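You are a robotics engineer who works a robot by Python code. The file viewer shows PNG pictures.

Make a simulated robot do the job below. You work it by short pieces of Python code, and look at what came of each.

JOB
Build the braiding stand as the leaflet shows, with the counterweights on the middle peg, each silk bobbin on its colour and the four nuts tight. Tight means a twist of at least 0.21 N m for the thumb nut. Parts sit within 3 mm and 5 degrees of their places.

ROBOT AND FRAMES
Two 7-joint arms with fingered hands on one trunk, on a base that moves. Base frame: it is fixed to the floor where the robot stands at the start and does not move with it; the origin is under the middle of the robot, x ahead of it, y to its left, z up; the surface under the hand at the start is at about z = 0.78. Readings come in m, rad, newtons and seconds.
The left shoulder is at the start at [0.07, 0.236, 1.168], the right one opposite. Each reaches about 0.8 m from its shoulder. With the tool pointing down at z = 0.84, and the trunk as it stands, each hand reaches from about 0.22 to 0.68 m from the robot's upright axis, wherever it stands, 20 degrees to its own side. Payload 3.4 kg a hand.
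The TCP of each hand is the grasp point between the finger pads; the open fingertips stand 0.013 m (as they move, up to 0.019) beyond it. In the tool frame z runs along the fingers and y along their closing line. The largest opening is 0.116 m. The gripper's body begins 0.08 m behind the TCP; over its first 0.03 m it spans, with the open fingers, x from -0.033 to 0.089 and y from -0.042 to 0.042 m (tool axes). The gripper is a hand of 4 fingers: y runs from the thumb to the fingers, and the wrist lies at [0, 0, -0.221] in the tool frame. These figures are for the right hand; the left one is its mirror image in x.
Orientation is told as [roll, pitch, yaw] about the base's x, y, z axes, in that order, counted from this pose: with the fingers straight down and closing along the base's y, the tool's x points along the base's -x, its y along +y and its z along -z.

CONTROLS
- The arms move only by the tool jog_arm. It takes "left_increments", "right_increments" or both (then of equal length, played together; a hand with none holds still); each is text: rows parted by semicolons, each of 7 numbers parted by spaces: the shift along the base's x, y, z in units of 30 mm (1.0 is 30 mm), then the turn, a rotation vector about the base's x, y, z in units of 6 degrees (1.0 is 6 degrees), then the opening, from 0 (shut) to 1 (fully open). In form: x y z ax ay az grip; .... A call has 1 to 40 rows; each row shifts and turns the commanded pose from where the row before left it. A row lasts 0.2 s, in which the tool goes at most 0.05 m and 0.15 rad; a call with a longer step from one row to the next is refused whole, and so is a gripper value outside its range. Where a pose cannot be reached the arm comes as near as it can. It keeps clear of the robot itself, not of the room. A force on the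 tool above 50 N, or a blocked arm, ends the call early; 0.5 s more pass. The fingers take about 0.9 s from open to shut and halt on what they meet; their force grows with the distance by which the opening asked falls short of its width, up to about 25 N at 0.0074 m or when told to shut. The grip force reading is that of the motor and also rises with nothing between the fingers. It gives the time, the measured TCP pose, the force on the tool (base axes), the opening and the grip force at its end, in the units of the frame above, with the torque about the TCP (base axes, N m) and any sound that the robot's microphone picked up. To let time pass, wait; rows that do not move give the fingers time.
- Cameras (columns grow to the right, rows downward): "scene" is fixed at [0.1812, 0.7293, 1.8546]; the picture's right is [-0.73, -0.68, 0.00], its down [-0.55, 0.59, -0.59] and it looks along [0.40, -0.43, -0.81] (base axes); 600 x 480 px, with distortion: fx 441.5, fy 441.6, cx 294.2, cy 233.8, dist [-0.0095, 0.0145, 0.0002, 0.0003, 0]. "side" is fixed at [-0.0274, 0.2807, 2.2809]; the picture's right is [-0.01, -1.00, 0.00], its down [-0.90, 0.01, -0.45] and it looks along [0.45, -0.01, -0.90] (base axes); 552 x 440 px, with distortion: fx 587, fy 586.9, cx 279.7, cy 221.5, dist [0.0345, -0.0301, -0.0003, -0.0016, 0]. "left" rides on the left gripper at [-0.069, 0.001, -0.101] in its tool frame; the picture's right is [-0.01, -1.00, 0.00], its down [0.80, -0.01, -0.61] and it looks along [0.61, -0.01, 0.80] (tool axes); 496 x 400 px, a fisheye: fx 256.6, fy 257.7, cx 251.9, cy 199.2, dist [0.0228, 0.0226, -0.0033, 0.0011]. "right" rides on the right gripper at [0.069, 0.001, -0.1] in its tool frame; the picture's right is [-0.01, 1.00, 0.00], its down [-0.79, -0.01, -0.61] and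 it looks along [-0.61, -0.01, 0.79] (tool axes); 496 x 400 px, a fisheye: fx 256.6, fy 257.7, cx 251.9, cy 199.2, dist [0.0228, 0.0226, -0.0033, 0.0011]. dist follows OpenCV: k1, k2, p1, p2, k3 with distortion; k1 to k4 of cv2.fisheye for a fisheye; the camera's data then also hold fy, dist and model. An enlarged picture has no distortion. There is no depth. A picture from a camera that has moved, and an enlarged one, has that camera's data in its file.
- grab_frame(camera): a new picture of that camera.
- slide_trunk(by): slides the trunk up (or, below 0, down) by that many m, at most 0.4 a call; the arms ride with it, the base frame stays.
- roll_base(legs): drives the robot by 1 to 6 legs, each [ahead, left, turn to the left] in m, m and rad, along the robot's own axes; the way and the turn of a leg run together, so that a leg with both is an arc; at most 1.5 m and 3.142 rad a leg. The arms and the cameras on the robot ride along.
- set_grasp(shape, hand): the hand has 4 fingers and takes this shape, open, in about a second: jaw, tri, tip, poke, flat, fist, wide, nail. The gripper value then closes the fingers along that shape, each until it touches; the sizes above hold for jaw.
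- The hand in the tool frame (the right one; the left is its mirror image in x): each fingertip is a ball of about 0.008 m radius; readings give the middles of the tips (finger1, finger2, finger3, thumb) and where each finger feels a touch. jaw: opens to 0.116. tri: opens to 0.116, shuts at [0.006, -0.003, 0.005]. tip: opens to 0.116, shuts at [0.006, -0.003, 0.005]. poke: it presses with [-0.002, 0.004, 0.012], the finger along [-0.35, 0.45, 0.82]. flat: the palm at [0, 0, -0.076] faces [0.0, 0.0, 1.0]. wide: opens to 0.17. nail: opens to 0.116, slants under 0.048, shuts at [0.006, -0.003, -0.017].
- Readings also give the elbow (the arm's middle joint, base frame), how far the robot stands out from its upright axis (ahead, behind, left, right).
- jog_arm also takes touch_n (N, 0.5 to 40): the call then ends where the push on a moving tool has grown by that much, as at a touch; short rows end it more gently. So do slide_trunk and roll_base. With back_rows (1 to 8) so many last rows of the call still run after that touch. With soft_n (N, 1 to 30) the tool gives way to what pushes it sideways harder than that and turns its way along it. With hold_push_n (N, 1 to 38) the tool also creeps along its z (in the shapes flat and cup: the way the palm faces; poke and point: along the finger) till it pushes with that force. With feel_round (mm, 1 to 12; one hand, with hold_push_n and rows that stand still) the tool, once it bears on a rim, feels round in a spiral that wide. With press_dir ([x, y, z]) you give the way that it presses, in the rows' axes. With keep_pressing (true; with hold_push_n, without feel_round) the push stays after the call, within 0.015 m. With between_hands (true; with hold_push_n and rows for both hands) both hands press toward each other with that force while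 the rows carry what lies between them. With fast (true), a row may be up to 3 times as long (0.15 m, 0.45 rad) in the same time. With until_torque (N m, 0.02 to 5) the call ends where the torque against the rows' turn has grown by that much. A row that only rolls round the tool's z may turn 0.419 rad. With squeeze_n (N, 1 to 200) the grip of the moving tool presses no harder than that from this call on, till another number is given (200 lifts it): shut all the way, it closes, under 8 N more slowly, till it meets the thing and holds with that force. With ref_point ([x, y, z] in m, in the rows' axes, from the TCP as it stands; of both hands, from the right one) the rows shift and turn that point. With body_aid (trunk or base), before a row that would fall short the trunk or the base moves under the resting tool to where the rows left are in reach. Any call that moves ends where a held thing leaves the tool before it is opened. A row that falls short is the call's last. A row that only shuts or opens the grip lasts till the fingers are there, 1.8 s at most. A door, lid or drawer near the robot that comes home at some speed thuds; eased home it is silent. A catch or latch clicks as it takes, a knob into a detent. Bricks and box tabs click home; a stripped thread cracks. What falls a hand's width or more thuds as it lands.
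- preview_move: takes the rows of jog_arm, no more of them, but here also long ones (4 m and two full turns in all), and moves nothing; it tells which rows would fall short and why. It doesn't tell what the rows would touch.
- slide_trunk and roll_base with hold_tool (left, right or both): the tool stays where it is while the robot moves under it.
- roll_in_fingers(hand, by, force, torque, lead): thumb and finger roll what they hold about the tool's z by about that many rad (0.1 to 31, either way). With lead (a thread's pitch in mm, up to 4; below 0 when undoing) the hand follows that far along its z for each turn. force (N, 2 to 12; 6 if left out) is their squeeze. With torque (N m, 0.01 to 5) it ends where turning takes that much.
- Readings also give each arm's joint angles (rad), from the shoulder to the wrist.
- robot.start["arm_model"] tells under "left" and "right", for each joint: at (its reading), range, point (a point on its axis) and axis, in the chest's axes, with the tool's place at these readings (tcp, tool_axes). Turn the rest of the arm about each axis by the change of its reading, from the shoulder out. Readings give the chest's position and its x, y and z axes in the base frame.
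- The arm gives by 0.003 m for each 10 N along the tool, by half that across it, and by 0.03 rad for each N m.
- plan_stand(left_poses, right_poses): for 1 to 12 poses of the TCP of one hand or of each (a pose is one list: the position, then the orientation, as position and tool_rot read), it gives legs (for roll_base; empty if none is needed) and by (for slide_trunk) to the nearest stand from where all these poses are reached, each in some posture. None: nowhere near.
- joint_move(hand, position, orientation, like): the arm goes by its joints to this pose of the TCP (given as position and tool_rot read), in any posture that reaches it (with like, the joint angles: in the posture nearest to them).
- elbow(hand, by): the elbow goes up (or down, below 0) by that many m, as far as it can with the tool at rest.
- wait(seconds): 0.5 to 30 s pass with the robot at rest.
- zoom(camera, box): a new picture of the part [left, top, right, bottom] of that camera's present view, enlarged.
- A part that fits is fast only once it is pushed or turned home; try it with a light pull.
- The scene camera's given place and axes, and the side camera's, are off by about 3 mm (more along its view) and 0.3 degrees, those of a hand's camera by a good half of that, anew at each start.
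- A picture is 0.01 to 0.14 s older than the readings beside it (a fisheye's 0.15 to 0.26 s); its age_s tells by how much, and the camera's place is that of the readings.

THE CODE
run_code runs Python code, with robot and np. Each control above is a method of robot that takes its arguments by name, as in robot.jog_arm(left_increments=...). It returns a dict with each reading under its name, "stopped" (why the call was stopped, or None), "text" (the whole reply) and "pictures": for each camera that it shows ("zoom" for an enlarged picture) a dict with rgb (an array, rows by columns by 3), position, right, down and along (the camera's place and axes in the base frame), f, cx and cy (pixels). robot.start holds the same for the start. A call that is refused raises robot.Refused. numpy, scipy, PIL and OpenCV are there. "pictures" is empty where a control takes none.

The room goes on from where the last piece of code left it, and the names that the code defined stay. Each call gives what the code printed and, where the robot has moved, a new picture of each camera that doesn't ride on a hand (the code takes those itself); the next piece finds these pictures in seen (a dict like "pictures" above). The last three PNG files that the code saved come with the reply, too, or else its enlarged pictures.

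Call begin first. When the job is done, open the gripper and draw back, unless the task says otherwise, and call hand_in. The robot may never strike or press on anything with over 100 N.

Request:
begin()

```text
The code runs in /workdir/runs/start0.
time: 0.0
left_position: [0.3467, 0.2242, 1.0936]
left_tool_rot: [-0.002, 0.002, 0.001]
left_contact_force: [-0.2, 0.8, -0.8]
left_moment: [0.02, 0.0, 0.0]
left_finger_gap: 0.1159
left_grip_force: 0.1
left_shape: jaw
left_fingertips: [[-0.0193, 0.0663, 0.0053], [0.0195, 0.0662, 0.005], [0.0193, -0.0659, 0.0048], [-0.0184, -0.0663, 0.0047]]
left_joint angles: [1.527, 1.087, -0.986, 2.222, -1.236, 2.009, -0.367]
left_elbow: [0.2223, 0.4663, 1.1767]
right_position: [0.5613, -0.0991, 1.1005]
right_tool_rot: [0.001, 0.002, 0.0]
right_contact_force: [0.2, 0.5, 0.0]
right_moment: [0.03, 0.01, 0.04]
right_finger_gap: 0.1158
right_grip_force: 0.1
right_shape: jaw
right_fingertips: [[0.0186, 0.0657, 0.0058], [-0.0195, 0.0668, 0.005], [-0.0191, -0.0666, 0.005], [0.0201, -0.0655, 0.0051]]
right_joint angles: [1.698, 0.257, -1.229, 1.04, -1.656, 1.953, 2.36]
right_elbow: [0.3386, -0.2792, 1.214]
trunk travel left (down, up): [-0.675, 0.265]
robot x, y, heading: [-0.0001, -0.0028, 0.002]
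stands out: [0.611, 0.263, 0.539, 0.354]
chest position: [0.0028, 0.0008, 1.1681]
chest axes: [[1.0, 0.0, -0.0029], [0.0, 1.0, -0.0008], [0.0029, 0.0008, 1.0]]
at 0 s; pictures: scene, side
```

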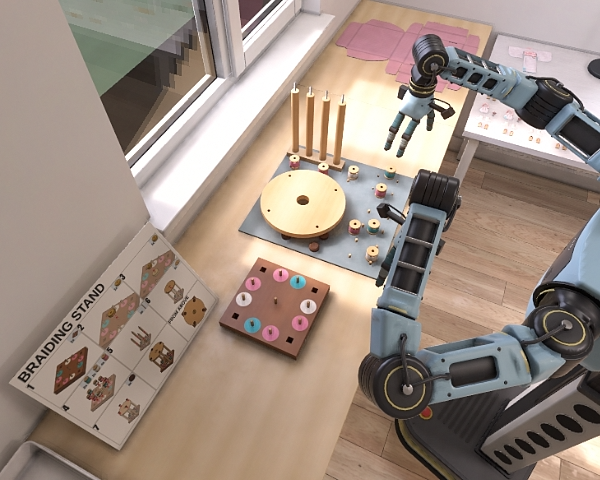

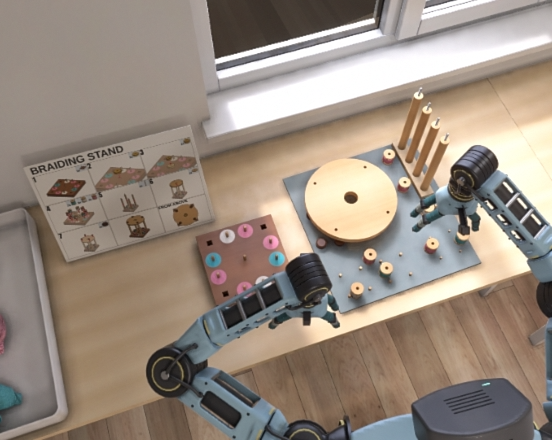

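```python
from PIL import Image
import cv2, time
def save(p,name,scale=1):
    im=Image.fromarray(p['rgb'] if isinstance(p,dict) else p)
    if scale!=1: im=im.resize((int(im.width*scale),int(im.height*scale)),Image.LANCZOS)
    im.save(name)
r=robot.zoom(camera='side',box=[15,115,225,275]); save(r['pictures']['zoom'],'a.png')
print({k:(v if k!='rgb' else v.shape) for k,v in r['pictures']['zoom'].items()})
r=robot.zoom(camera='scene',box=[0,215,230,455]); save(r['pictures']['zoom'],'b.png')
r=robot.zoom(camera='scene',box=[205,80,425,370]); save(r['pictures']['zoom'],'c.png')
print(robot.start.keys()); print(robot.start['arm_model'])
```

```text
{'position': array([-0.0274,  0.2807,  2.2809]), 'right': array([-0.0119, -0.9999,  0.    ]), 'down': array([-0.895 ,  0.0106, -0.446 ]), 'along': array([ 0.4459, -0.0053, -0.895 ]), 'f': 1557.2, 'cx': 696.6, 'cy': 291.4, 'age_s': 0.078, 'rgb': (443, 552, 3)}
dict_keys(['stopped', 'text', 'time', 'left_position', 'left_tool_rot', 'left_contact_force', 'left_moment', 'left_finger_gap', 'left_grip_force', 'left_shape', 'left_fingertips', 'left_joint angles', 'left_elbow', 'right_position', 'right_tool_rot', 'right_contact_force', 'right_moment', 'right_finger_gap', 'right_grip_force', 'right_shape', 'right_fingertips', 'right_joint angles', 'right_elbow', 'trunk travel left (down, up)', 'robot x, y, heading', 'stands out', 'chest position', 'chest axes', 'pictures', 'arm_model'])
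{'left': {'at': [1.52716, 1.08717, -0.98594, 2.22128, -1.23657, 2.00975, -0.36722], 'range': [[-1.15192, 2.96706], [-0.40143, 2.56563], [-2.56563, 2.56563], [0.03491, 2.51327], [-2.86234, 2.86234], [-2.00713, 2.00713], [-3.00197, 3.00197]], 'point': [[0.0666, 0.1683, 0.0004], [0.0666, 0.2352, 0.0005], [0.1047, 0.3079, -0.001], [0.2154, 0.4662, 0.0104], [0.2706, 0.3976, 0.0604], [0.3374, 0.2232, 0.1483], [0.3377, 0.2233, 0.0933]], 'axis': [[0.0, -1.0, -0.0008], [0.0408, -0.0008, 0.9992], [-0.4646, -0.8853, 0.0183], [0.4545, -0.2561, -0.8532], [-0.3235, 0.845, -0.4259], [0.9331, 0.3595, 0.0046], [-0.0046, -0.0006, 1.0]], 'slides': [False, False, False, False, False, False, False], 'tcp': [0.3384, 0.2234, -0.0731], 'tool_axes': [[-1.0, -0.0006, -0.0046], [-0.0006, 1.0, 0.0006], [0.0046, 0.0006, -1.0]]}, 'right': {'at': [1.69733, 0.25691, -1.22906, 1.04091, -1.65632, 1.95355, 2.36003], 'range': [[-1.15192, 2.96706], [-0.40143, 2.56563], [-2.56563, 2.56563], [0.03491, 2.51327], [-2.86234, 2.86234], [-2.00713, 2.00713], [-3.00197, 3.00197]], 'point': [[0.0666, -0.1701, 0.0002], [0.0666, -0.237, 0.0001], [0.1453, -0.2578, 0.0103], [0.3345, -0.2804, 0.0446], [0.4187, -0.236, 0.0791], [0.5533, -0.1003, 0.1569], [0.5536, -0.1002, 0.1019]], 'axis': [[0.0, -1.0, -0.0008], [0.1291, 0.0007, -0.9916], [0.9591, -0.2542, 0.1247], [-0.2061, -0.3247, 0.9231], [0.6523, 0.6576, 0.377], [-0.7092, 0.705, -0.0028], [0.0046, 0.0008, -1.0]], 'slides': [False, False, False, False, False, False, False], 'tcp': [0.5544, -0.1001, -0.0646], 'tool_axes': [[-1.0, 0.0008, -0.0046], [0.0008, 1.0, 0.0008], [0.0046, 0.0008, -1.0]]}}
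at 0 s; pictures: a.png, b.png, c.png
```

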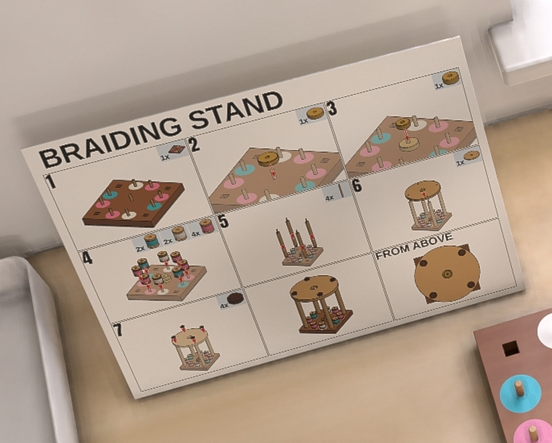

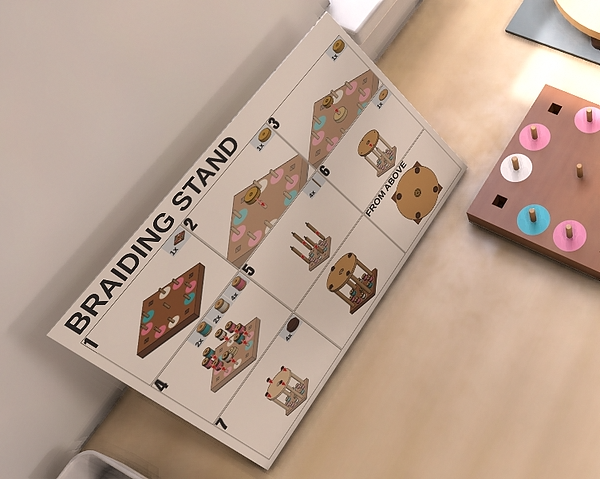

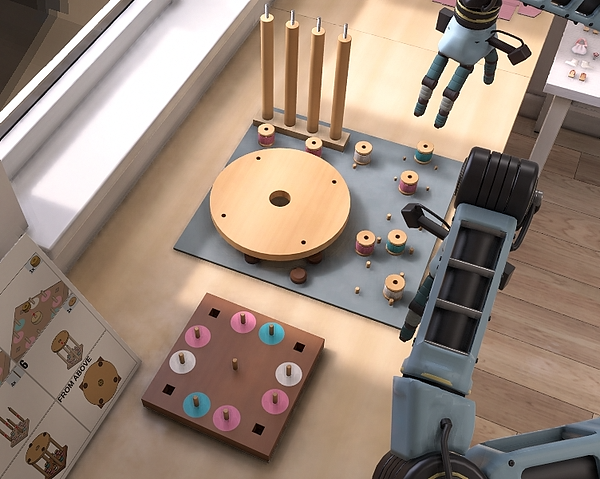

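```python
def zoom(cam,box,name=None,scale=1):
    r=robot.zoom(camera=cam,box=[float(b) for b in box]); p=r['pictures']['zoom']
    if name: save(p,name,scale)
    return p
zoom('side',[25,150,125,230],'a.png',1.6)
zoom('side',[110,125,210,205],'b.png',1.6)
zoom('side',[90,180,220,260],'c.png',1.6)
```

```text
at 0 s; pictures: a.png, b.png, c.png
```

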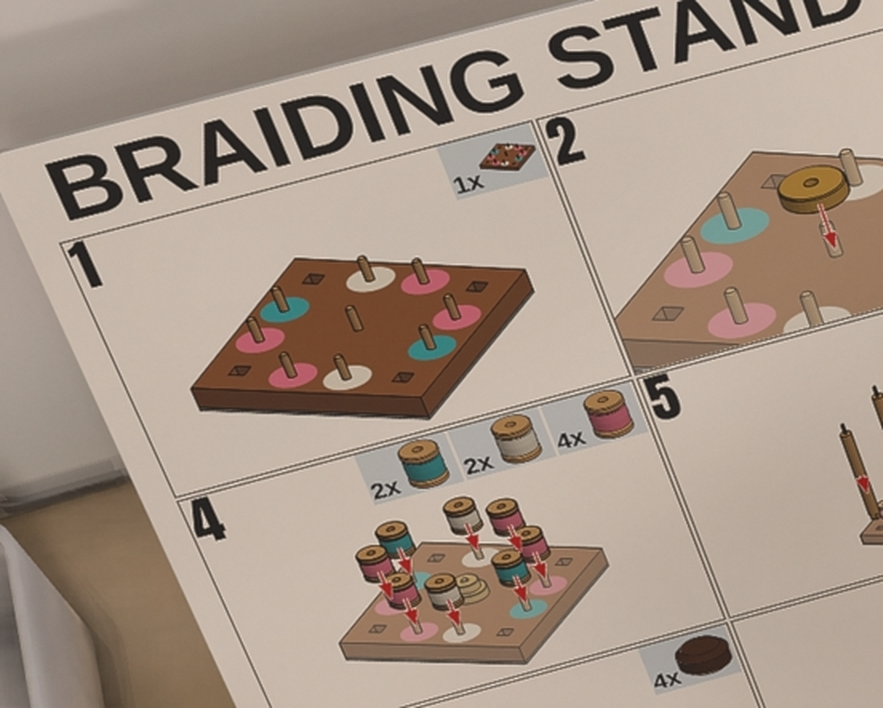

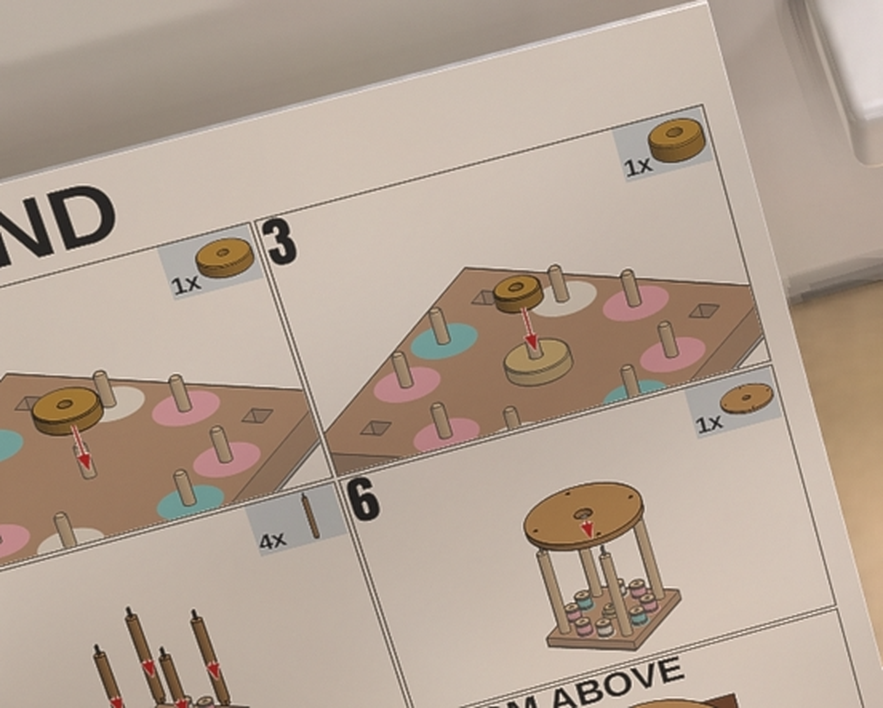

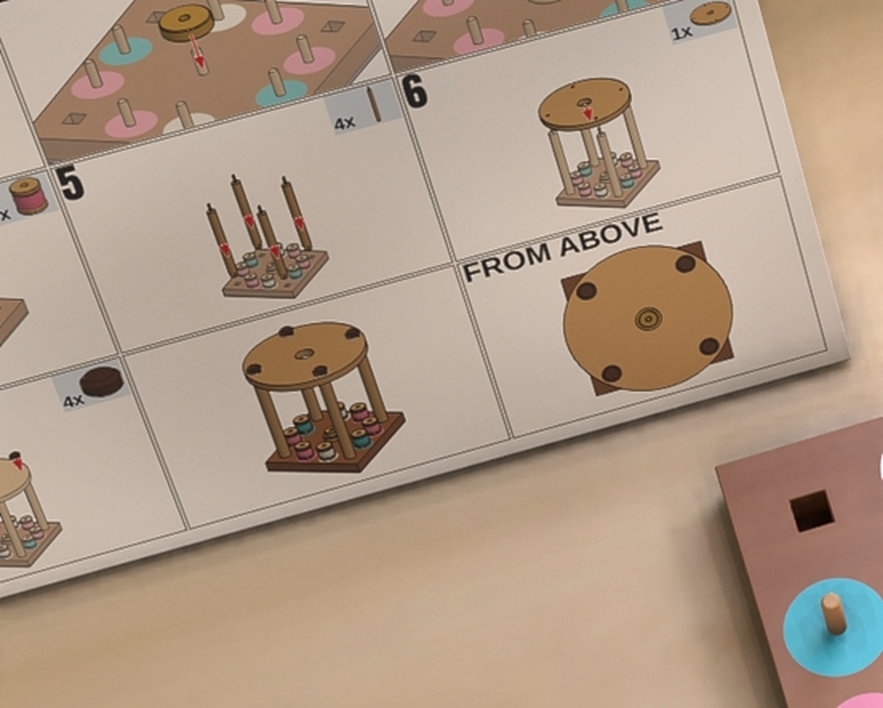

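```python
zoom('side',[275,135,490,320],'a.png',1.8)
zoom('scene',[240,140,410,285],'b.png',1.8)
zoom('scene',[265,75,375,185],'c.png',1.6)
```

```text
at 0 s; pictures: a.png, b.png, c.png
```

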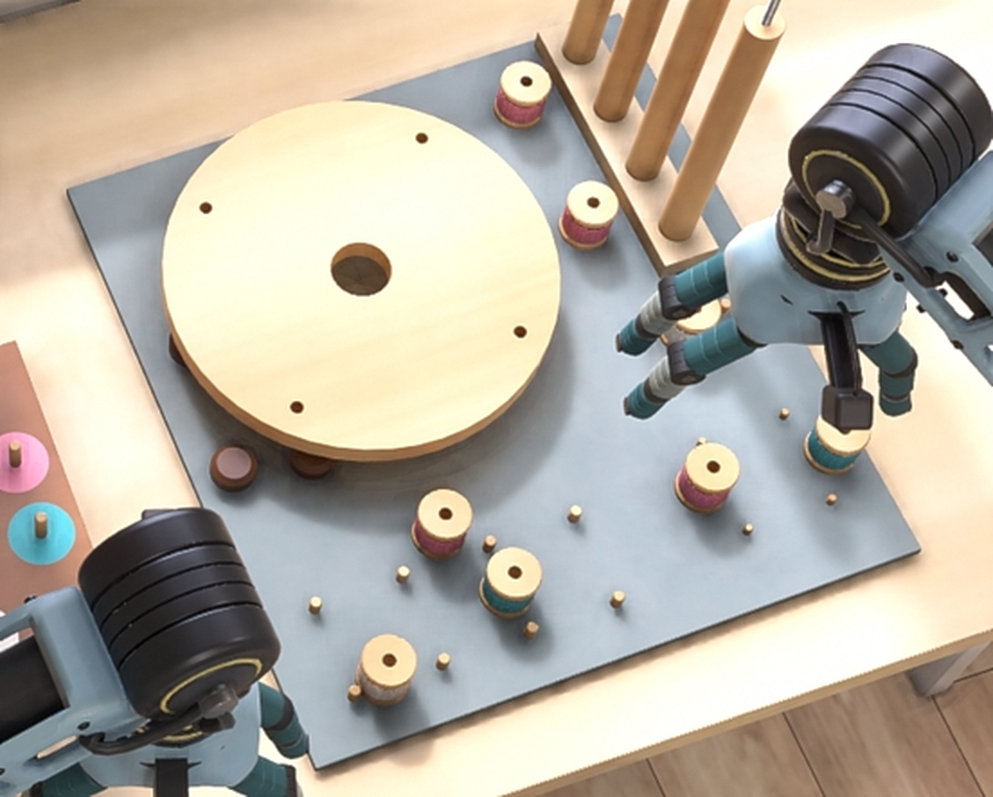

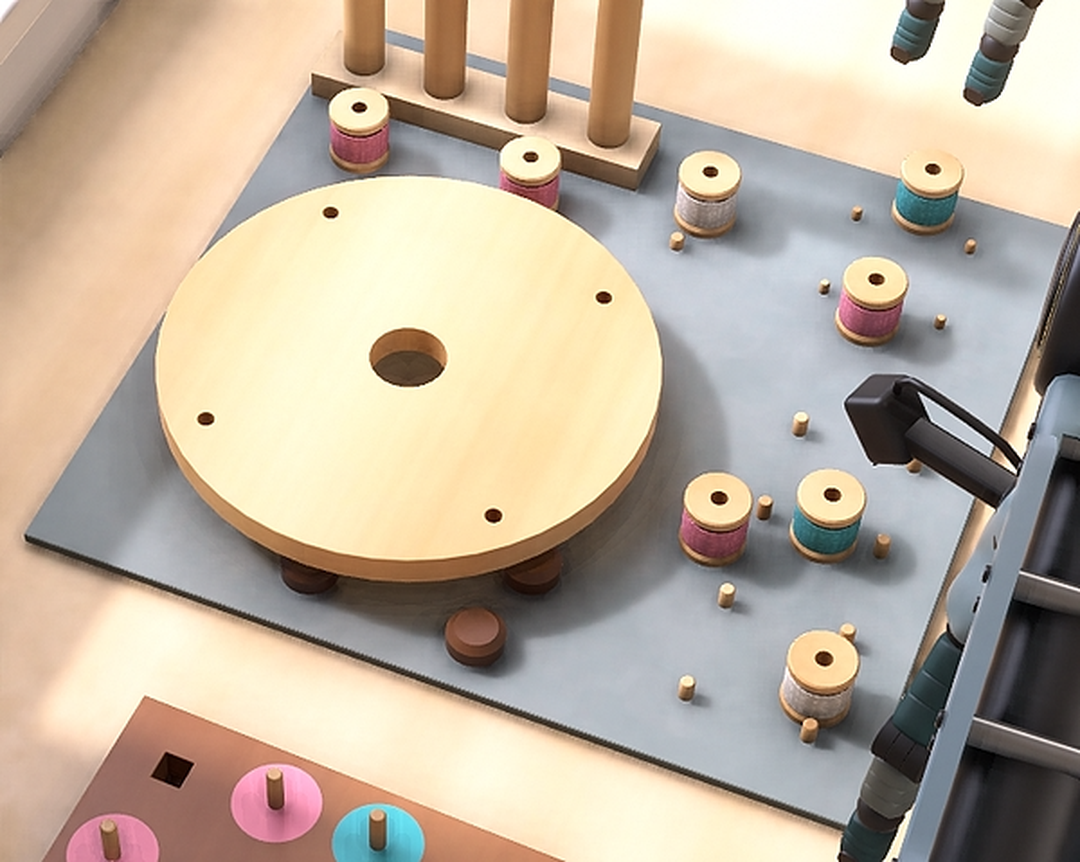

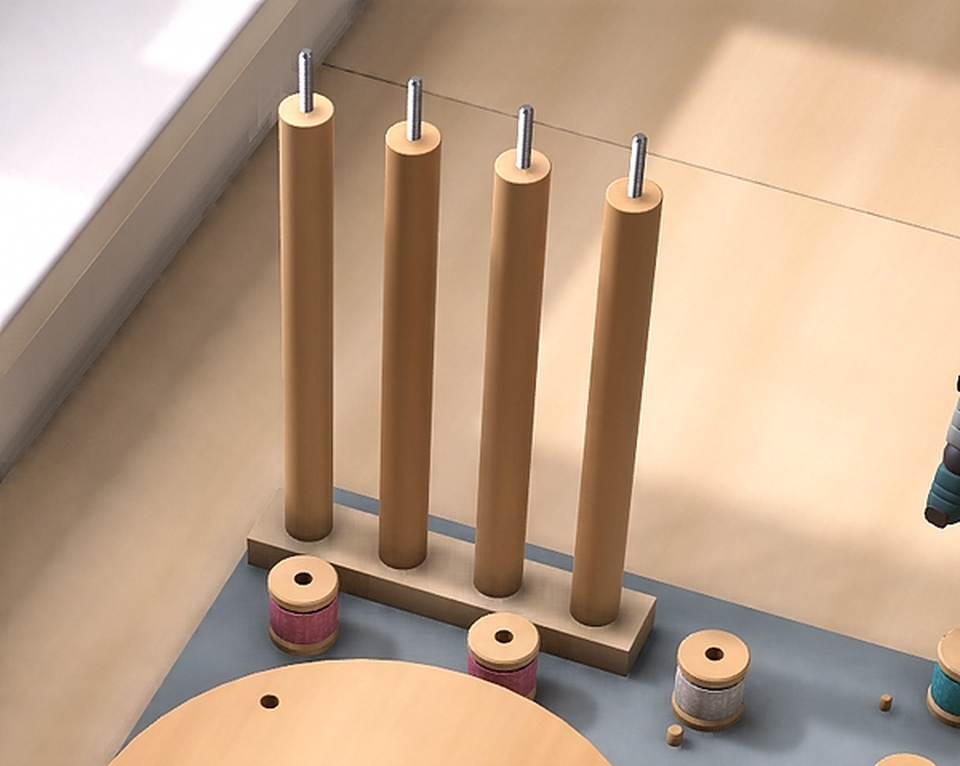

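```python
pl=robot.grab_frame(camera='left')['pictures']['left']; pr=robot.grab_frame(camera='right')['pictures']['right']
print({k:(v if k!='rgb' else v.shape) for k,v in pl.items()})
print({k:(v if k!='rgb' else v.shape) for k,v in robot.start['pictures']['scene'].items()})
save(pl,'a.png',2); save(pr,'b.png',2)
zoom('scene',[265,200,345,265],'c.png',1.6)
```

```text
{'position': array([0.4141, 0.2263, 1.1932]), 'right': array([ 0.009 , -1.    ,  0.0013]), 'down': array([-0.7936, -0.0064,  0.6083]), 'along': array([-0.6083, -0.0064, -0.7936]), 'f': 256.6, 'cx': 251.9, 'cy': 199.2, 'fy': 257.7, 'dist': array([ 0.0228,  0.0226, -0.0033,  0.0011]), 'model': 'fisheye', 'age_s': 0.164, 'rgb': (400, 496, 3)}
{'position': array([0.1812, 0.7293, 1.8546]), 'right': array([-0.731 , -0.6824,  0.    ]), 'down': array([-0.5498,  0.589 , -0.5923]), 'along': array([ 0.4042, -0.433 , -0.8057]), 'f': 441.5, 'cx': 294.2, 'cy': 233.8, 'fy': 441.6, 'dist': array([-0.0095,  0.0145,  0.0002,  0.0003,  0.    ]), 'model': 'radial', 'age_s': 0.069, 'rgb': (480, 600, 3)}
at 0 s; pictures: a.png, b.png, c.png
```

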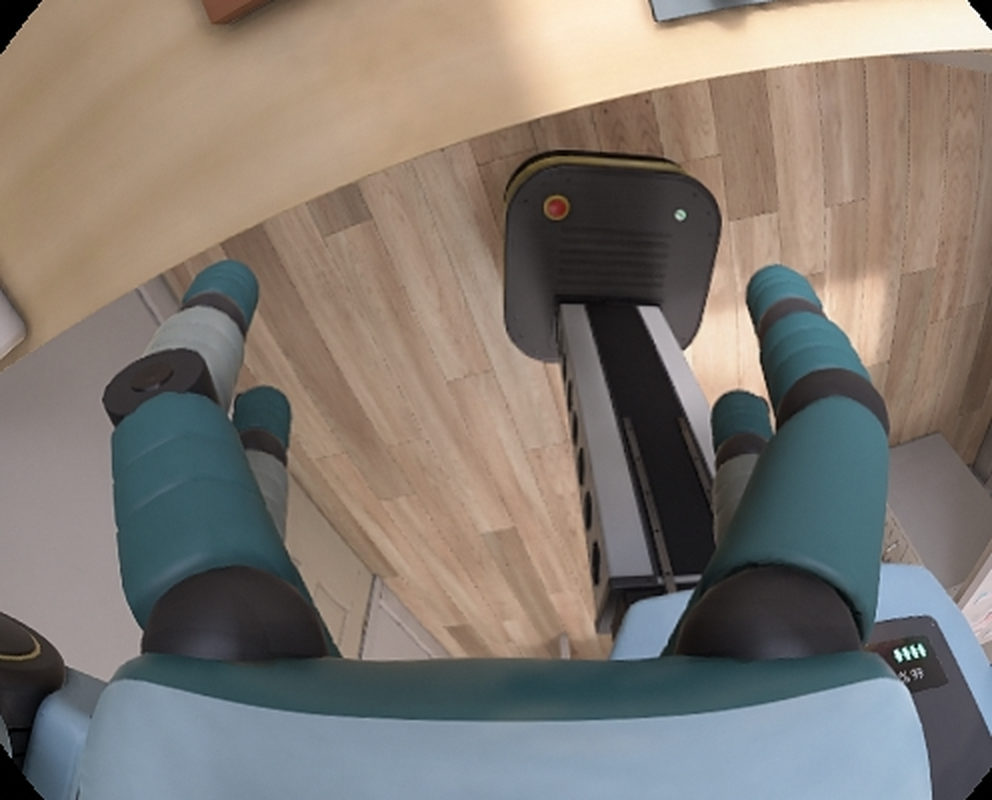

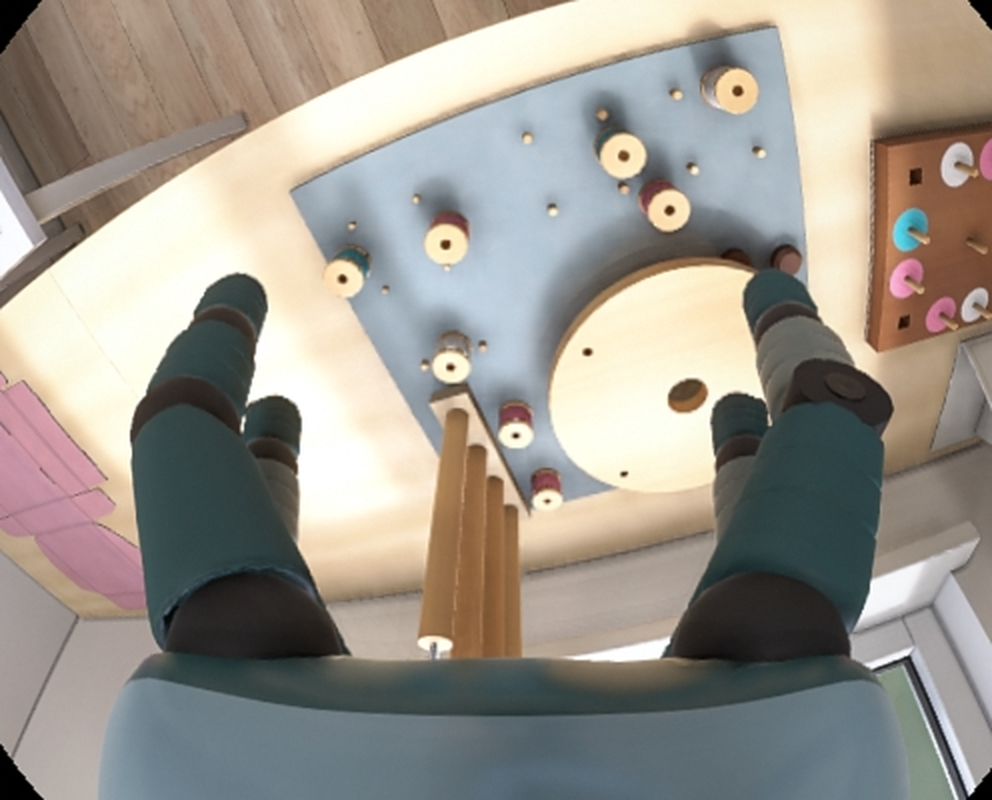

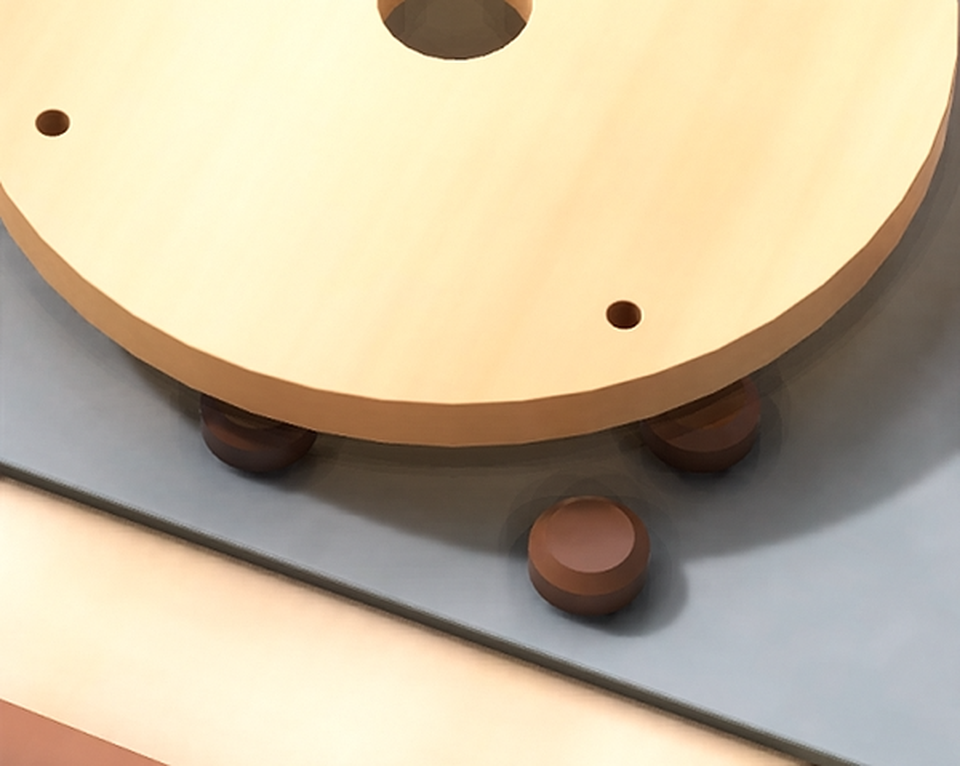

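```python
from scipy.spatial.transform import Rotation as Rot
from scipy.optimize import least_squares
np.set_printoptions(precision=4,suppress=True,linewidth=160)
def K_of(p): return np.array([[p['f'],0,p['cx']],[0,p.get('fy',p['f']),p['cy']],[0,0,1.]])
def R_of(p): return np.array([p['right'],p['down'],p['along']],float)
def ray(p,u,v):
    pt=np.array([[[u,v]]],float); m=p.get('model')
    if m=='fisheye': n=cv2.fisheye.undistortPoints(pt,K_of(p),np.array(p['dist'],float))[0,0]
    elif m=='radial': n=cv2.undistortPoints(pt,K_of(p),np.array(p['dist'],float))[0,0]
    else: n=np.array([(u-p['cx'])/p['f'],(v-p['cy'])/p.get('fy',p['f'])])
    d=R_of(p).T@np.array([n[0],n[1],1.]); return d/np.linalg.norm(d)
def proj(p,X):
    X=np.atleast_2d(np.array(X,float)); c=(X-p['position'])@R_of(p).T
    m=p.get('model'); f=p['f']; fy=p.get('fy',f)
    if m=='fisheye':
        r=np.hypot(c[:,0],c[:,1])+1e-12; th=np.arctan2(r,c[:,2]); k=p['dist']
        td=th*(1+k[0]*th**2+k[1]*th**4+k[2]*th**6+k[3]*th**8)
        x=td*c[:,0]/r; y=td*c[:,1]/r
    else:
        x=c[:,0]/c[:,2]; y=c[:,1]/c[:,2]
        if m=='radial':
            k1,k2,p1,p2,k3=p['dist']; r2=x*x+y*y; s=1+k1*r2+k2*r2**2+k3*r2**3
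            x,y=x*s+2*p1*x*y+p2*(r2+2*x*x), y*s+p1*(r2+2*y*y)+2*p2*x*y
    return np.stack([f*x+p['cx'],fy*y+p['cy']],1)
def onz(p,u,v,z):
    d=ray(p,u,v); return p['position']+d*(z-p['position'][2])/d[2]
def tri(obs):
    A=np.zeros((3,3)); b=np.zeros(3)
    for p,u,v in obs:
        d=ray(p,u,v); M=np.eye(3)-np.outer(d,d); A+=M; b+=M@p['position']
    X=np.linalg.solve(A,b)
    res=[np.linalg.norm(np.cross(ray(p,u,v),X-p['position'])) for p,u,v in obs]
    return X,np.array(res)
def ortho(p,c,half,z,res=0.0005,grid=0.05):
    # picture up = +x, picture left = +y
    hx,hy=(half,half) if np.isscalar(half) else half
    xs=np.arange(c[0]+hx,c[0]-hx,-res); ys=np.arange(c[1]+hy,c[1]-hy,-res)
    Y,X=np.meshgrid(ys,xs)
    uv=proj(p,np.stack([X.ravel(),Y.ravel(),np.full(X.size,z)],1)).astype(np.float32)
    im=cv2.remap(p['rgb'],uv[:,0].reshape(X.shape),uv[:,1].reshape(X.shape),cv2.INTER_CUBIC)
    im=np.ascontiguousarray(im)
    if grid:
        for x in np.arange(np.ceil(xs[-1]/grid)*grid,xs[0],grid):
            r=int(round((xs[0]-x)/res)); cv2.line(im,(0,r),(12,r),(255,0,0),1); cv2.putText(im,'%.3f'%x,(14,r+4),0,0.4,(255,0,0),1)
            for y in np.arange(np.ceil(ys[-1]/grid)*grid,ys[0],grid):
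                q=int(round((ys[0]-y)/res)); cv2.drawMarker(im,(q,r),(255,0,0),cv2.MARKER_CROSS,5,1)
        for y in np.arange(np.ceil(ys[-1]/grid)*grid,ys[0],grid):
            q=int(round((ys[0]-y)/res)); cv2.line(im,(q,0),(q,12),(255,0,0),1); cv2.putText(im,'%.3f'%y,(q-20,24),0,0.4,(255,0,0),1)
    return im
zs=zoom('side',[275,135,490,320]); zc=zoom('scene',[240,140,410,285])
def s_(u,v): return (zs,(u+.5)/1.8-.5,(v+.5)/1.8-.5)
def c_(u,v): return (zc,(u+.5)/1.8-.5,(v+.5)/1.8-.5)
pts={'h1':[s_(205,207),c_(205,418)],'h2':[s_(421,138),c_(330,212)],'h3':[s_(520,331),c_(603,297)],'h4':[s_(297,407),c_(493,515)],
'matc':[s_(67,190),c_(25,536)],'nut':[s_(234,465),c_(476,630)],
'pinkA':[s_(526,81),c_(359,107)],'pinkB':[s_(593,202),c_(530,157)],'pinkC':[s_(712,466),c_(876,279)],'pinkD':[s_(445,513),c_(718,497)],'tealA':[s_(515,572),c_(832,494)],'whiteA':[s_(389,660),c_(823,658)],
'pin':[s_(315,602),c_(686,681)],'peg':[s_(41,517),c_(378,815)]}
for k,o in pts.items(): print(k,*tri(o))
save(ortho(robot.start['pictures']['side'],[0.65,0.2],(0.35,0.5),0.78,0.001,0.1),'a.png')
```

```text
h1 [0.8084 0.1717 0.8395] [0.0027 0.0027]
h2 [0.8603 0.0256 0.8388] [0.0026 0.0026]
h3 [ 0.7144 -0.0265  0.8396] [0.0025 0.0025]
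h4 [0.6621 0.1194 0.8399] [0.0023 0.0023]
matc [0.8514 0.2615 0.7898] [0.0031 0.0031]
nut [0.6372 0.1583 0.8073] [0.0023 0.0023]
pinkA [ 0.911  -0.0511  0.8284] [0.0029 0.0029]
pinkB [ 0.8155 -0.0863  0.8287] [0.0027 0.0027]
pinkC [ 0.6214 -0.1395  0.8325] [0.0024 0.0024]
pinkD [0.592  0.0305 0.8318] [0.0021 0.0021]
tealA [ 0.552  -0.0093  0.8318] [0.0021 0.0021]
whiteA [0.4959 0.0723 0.832 ] [0.0019 0.0019]
pin [0.5434 0.1121 0.8075] [0.002 0.002]
peg [0.5882 0.2819 0.8405] [0.0025 0.0025]
at 0 s; pictures: a.png
```

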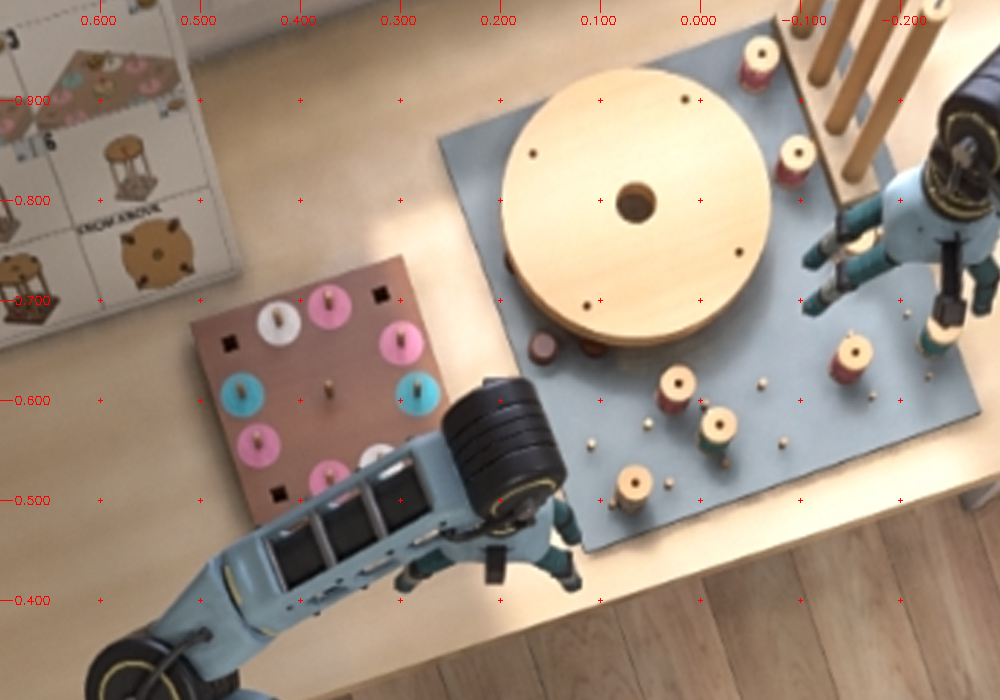

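```python
R0=np.diag([-1.,1,-1])
ST=dict(robot.start); G={'left':1.0,'right':1.0}
def upd(r):
    global ST
    if 'left_position' in r: ST=r
    return r
def Rt(rpy): return Rot.from_euler('xyz',rpy).as_matrix()@R0
def rpy_of(R): return Rot.from_matrix(R@R0).as_euler('xyz')
def Rd(yaw,pitch=0,roll=0): return Rt(np.radians([roll,pitch,yaw]))
def P(h): return np.array(ST[h+'_position'],float)
def RR(h): return Rt(ST[h+'_tool_rot'])
def rows_txt(rows): return '; '.join(' '.join('%.5f'%v for v in r) for r in rows)
def mkrows(dp,rv,g,step=0.03,rstep=0.1,n=None):
    dp=np.array(dp,float); rv=np.array(rv,float)
    if n is None: n=max(1,int(np.ceil(max(np.linalg.norm(dp)/step,np.linalg.norm(rv)/rstep)-1e-9)))
    return [list(dp/n/0.03)+list(np.degrees(rv)/n/6)+[g] for _ in range(n)]
def show(h,r=None):
    r=r or ST
    print(h,'t=%.1f'%r['time'],'p',np.array(r[h+'_position']),'rpy',np.round(np.degrees(r[h+'_tool_rot']),1),'F',r[h+'_contact_force'],'M',r[h+'_moment'],'gap',r[h+'_finger_gap'],'gf',r[h+'_grip_force'],'| stop:',r.get('stopped'))
def jog(h,rows,**kw):
    r=upd(robot.jog_arm(**{h+'_increments':rows_txt(rows)},**kw)); G[h]=rows[-1][6]; return r
def delta(h,pos,R):
    dp=np.zeros(3) if pos is None else np.array(pos,float)-P(h)
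    rv=np.zeros(3) if R is None else Rot.from_matrix(R@RR(h).T).as_rotvec()
    return dp,rv
def move(h,pos=None,R=None,g=None,step=0.03,rstep=0.1,quiet=False,**kw):
    dp,rv=delta(h,pos,R); g=G[h] if g is None else g
    rows=mkrows(dp,rv,g,step,rstep)
    for i in range(0,len(rows),40):
        r=jog(h,rows[i:i+40],**kw)
        if r['stopped']: break
    if not quiet: show(h)
    return r
def rel(h,dp,rv=(0,0,0),g=None,step=0.03,rstep=0.1,quiet=False,**kw):
    g=G[h] if g is None else g
    rows=mkrows(dp,rv,g,step,rstep)
    for i in range(0,len(rows),40):
        r=jog(h,rows[i:i+40],**kw)
        if r['stopped']: break
    if not quiet: show(h)
    return r
def prev(h,pos=None,R=None):
    dp,rv=delta(h,pos,R); rows=mkrows(dp,rv,G[h],0.04,0.14)
    if len(rows)>40: rows=mkrows(dp,rv,G[h],n=40)
    r=robot.preview_move(**{h+'_increments':rows_txt(rows)}); print(r['text']); return r
def grab(h,name=None,scale=2):
    p=robot.grab_frame(camera=h)['pictures'][h]
    if name: save(p,name,scale)
    return p
TH=np.radians(19); U=np.array([np.cos(TH),np.sin(TH),0]); V=np.array([-np.sin(TH),np.cos(TH),0]); Z=np.array([0,0,1.])
def T(u,v,z): return U*u+V*v+Z*z
def uv(X): return np.array([X[0]*U[0]+X[1]*U[1],X[0]*V[0]+X[1]*V[1],X[2] if len(X)>2 else 0])
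for k,o in pts.items(): print(k,uv(tri(o)[0]))
ps=robot.start['pictures']['side']
for px in [(0,438),(200,367),(500,282)]: print(uv(onz(ps,*px,0.785)))
prev('left',T(0.33,0.28,0.85),Rd(0,-80))
zoom('left',[200,40,420,330],'a.png')
```

```text
h1 [ 0.8203 -0.1008  0.8395]
h2 [ 0.8218 -0.2559  0.8388]
h3 [ 0.6669 -0.2577  0.8396]
h4 [ 0.6649 -0.1026  0.8399]
matc [ 0.8902 -0.0299  0.7898]
nut [ 0.654  -0.0578  0.8073]
pinkA [ 0.8447 -0.3449  0.8284]
pinkB [ 0.743  -0.3471  0.8287]
pinkC [ 0.5422 -0.3342  0.8325]
pinkD [ 0.5697 -0.1639  0.8318]
tealA [ 0.5189 -0.1885  0.8318]
whiteA [ 0.4924 -0.0931  0.832 ]
pin [ 0.5503 -0.0709  0.8075]
peg [0.6479 0.0751 0.8405]
[0.4481 0.8452 0.785 ]
[0.448  0.3513 0.785 ]
[ 0.3949 -0.4756  0.785 ]
left hand would fall short: row 2, 3, 4, 5, 6, 7, 8, 9, 10 (row 2: joint 4 at its end (1 is at the shoulder); short by 0.016 m and 0.07 rad; another posture of the arm reaches the last pose; with body_aid the robot looks for a place from which the rows are in reach)
left fingertips at the last pose, as now bent (base frame): [[0.226, 0.438, 0.867], [0.219, 0.438, 0.83], [0.219, 0.306, 0.83], [0.226, 0.306, 0.867]]
at 0 s; pictures: scene, side, a.png
```

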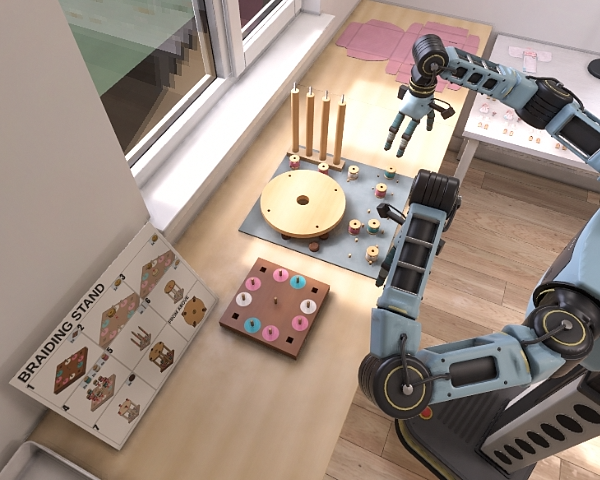

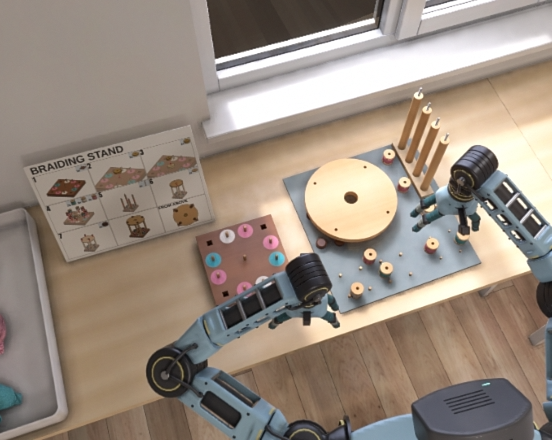

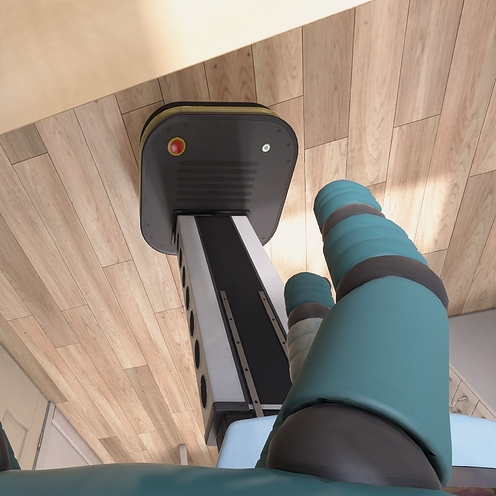

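```python
AM=robot.start['arm_model']
def fk(h,q,pts=False):
    m=AM[h]; Rm=np.eye(3); t=np.zeros(3); J=[]; PP=[]
    for i in range(7):
        a=np.array(m['axis'][i]); a=a/np.linalg.norm(a); p=np.array(m['point'][i])
        aw=Rm@a; pw=Rm@p+t; J.append((aw,pw)); PP.append(pw)
        Ri=Rot.from_rotvec(a*(q[i]-m['at'][i])).as_matrix()
        t=Rm@(p-Ri@p)+t; Rm=Rm@Ri
    tcp=Rm@np.array(m['tcp'])+t; Rtl=Rm@np.array(m['tool_axes']).T
    return (tcp,Rtl,J,PP) if pts else (tcp,Rtl)
def chest(): return np.array(ST['chest position']),np.array(ST['chest axes']).T
def ik(h,pos,R,q0,ch=None,it=60,w=0.02):
    c,Cc=ch or chest(); pc=Cc.T@(np.array(pos)-c); Rc=Cc.T@R
    rg=np.array(AM[h]['range']); q=np.clip(np.array(q0,float),rg[:,0],rg[:,1])
    for k in range(it):
        p,Rm,J,_=fk(h,q,True)
        e=np.r_[pc-p,0.3*Rot.from_matrix(Rc@Rm.T).as_rotvec()]
        if np.linalg.norm(e)<3e-4: break
        Jm=np.array([np.r_[np.cross(a,p-pw),0.3*a] for a,pw in J]).T
        act=np.ones(7)
        for _ in range(3):
            Ja=Jm*act; dq=Ja.T@np.linalg.solve(Ja@Ja.T+w*w*np.eye(6),e)
            bad=((q<=rg[:,0]+1e-6)&(dq<0))|((q>=rg[:,1]-1e-6)&(dq>0))
            if not bad.any(): break
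            act[bad]=0
        dq*=min(1,0.4/(np.abs(dq).max()+1e-9)); q=np.clip(q+dq,rg[:,0],rg[:,1])
    p,Rm,J,PP=fk(h,q,True)
    return q,np.linalg.norm(e),c+Cc@PP[3]
def Q(h): return np.array(ST[h+'_joint angles'])
print(fk('left',Q('left')))
r=upd(robot.roll_base(legs=[[-0.2,0,0],[0,0,float(TH)]])); print(r['text'])
```

```text
(array([ 0.3382,  0.2231, -0.0732]), array([[-1.    ,  0.0002,  0.0044],
       [ 0.0002,  1.    ,  0.0001],
       [-0.0044,  0.0001, -1.    ]]))
time: 2.8
left_position: [0.054, 0.3237, 1.0933]
left_tool_rot: [-0.001, 0.003, 0.327]
left_contact_force: [-0.5, 0.4, -1.1]
left_moment: [0.02, 0.01, -0.05]
left_finger_gap: 0.1159
left_grip_force: 0.2
left_shape: jaw
left_fingertips: [[-0.0193, 0.0663, 0.0053], [0.0195, 0.0662, 0.005], [0.0193, -0.0659, 0.0048], [-0.0184, -0.0663, 0.0047]]
left_joint angles: [1.525, 1.089, -0.986, 2.22, -1.237, 2.009, -0.368]
left_elbow: [-0.1423, 0.5118, 1.1795]
right_position: [0.3627, 0.0858, 1.1019]
right_tool_rot: [-0.004, 0.002, 0.327]
right_contact_force: [-0.2, 0.5, -0.3]
right_moment: [0.03, 0.03, -0.03]
right_finger_gap: 0.1158
right_grip_force: 0.1
right_shape: jaw
right_fingertips: [[0.0186, 0.0657, 0.0058], [-0.0195, 0.0668, 0.005], [-0.0191, -0.0666, 0.005], [0.0201, -0.0655, 0.0051]]
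right_joint angles: [1.698, 0.255, -1.23, 1.038, -1.656, 1.955, 2.358]
right_elbow: [0.2078, -0.1569, 1.2124]
trunk travel left (down, up): [-0.675, 0.265]
robot x, y, heading: [-0.1997, 0.0014, 0.324]
stands out: [0.612, 0.263, 0.539, 0.354]
chest position: [-0.1959, 0.0005, 1.1686]
chest axes: [[0.9471, 0.3211, -0.0031], [-0.3211, 0.9471, -0.0002], [0.0029, 0.0012, 1.0]]
at 3 s; pictures: scene, side
```

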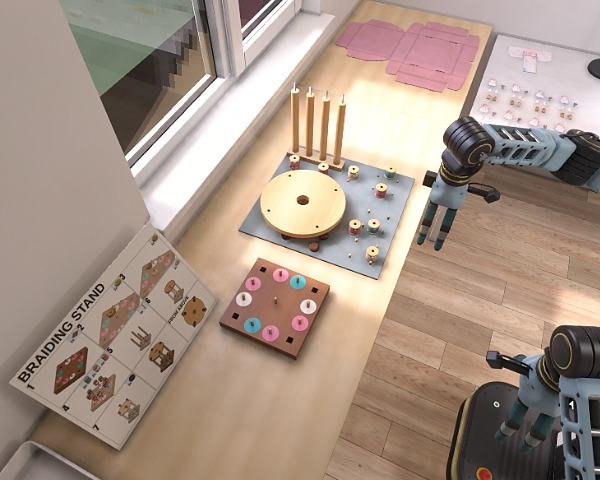

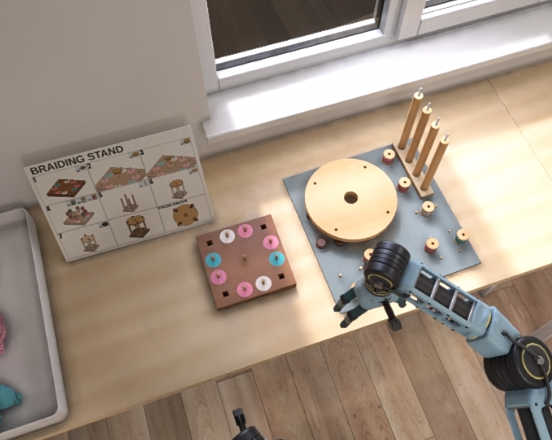

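```python
REF={'side':seen['side'],'scene':seen['scene']}
REF['side_base']=zoom('side',[185,200,305,320],'a.png',1.5)
REF['scene_base']=zoom('scene',[210,245,340,370],'b.png',1.5)
REF['scene_mat']=zoom('scene',[325,150,425,285],'c.png',1.5)
YAW=np.degrees(TH)
def Rtb(yaw=0,pitch=0,roll=0): return Rd(YAW+yaw,pitch,roll)
ps=seen['side']
for px in [(100,412),(250,360),(440,295),(520,267)]: print(uv(onz(ps,*px,0.785)))
prev('left',T(0.32,0.15,0.9),Rtb(0,-80))
```

```text
[0.426  0.6101 0.785 ]
[0.422  0.2269 0.785 ]
[ 0.4158 -0.3067  0.785 ]
[ 0.4152 -0.5483  0.785 ]
left hand would fall short: row 5, 6 (row 5: joint 4 at its end (1 is at the shoulder); short by 0.019 m and 0.105 rad; another posture of the arm reaches the last pose; with body_aid the robot looks for a place from which the rows are in reach)
left fingertips at the last pose, as now bent (base frame): [[0.239, 0.31, 0.918], [0.233, 0.308, 0.88], [0.276, 0.183, 0.88], [0.282, 0.185, 0.918]]
at 3 s; pictures: scene, side, a.png, b.png, c.png
```

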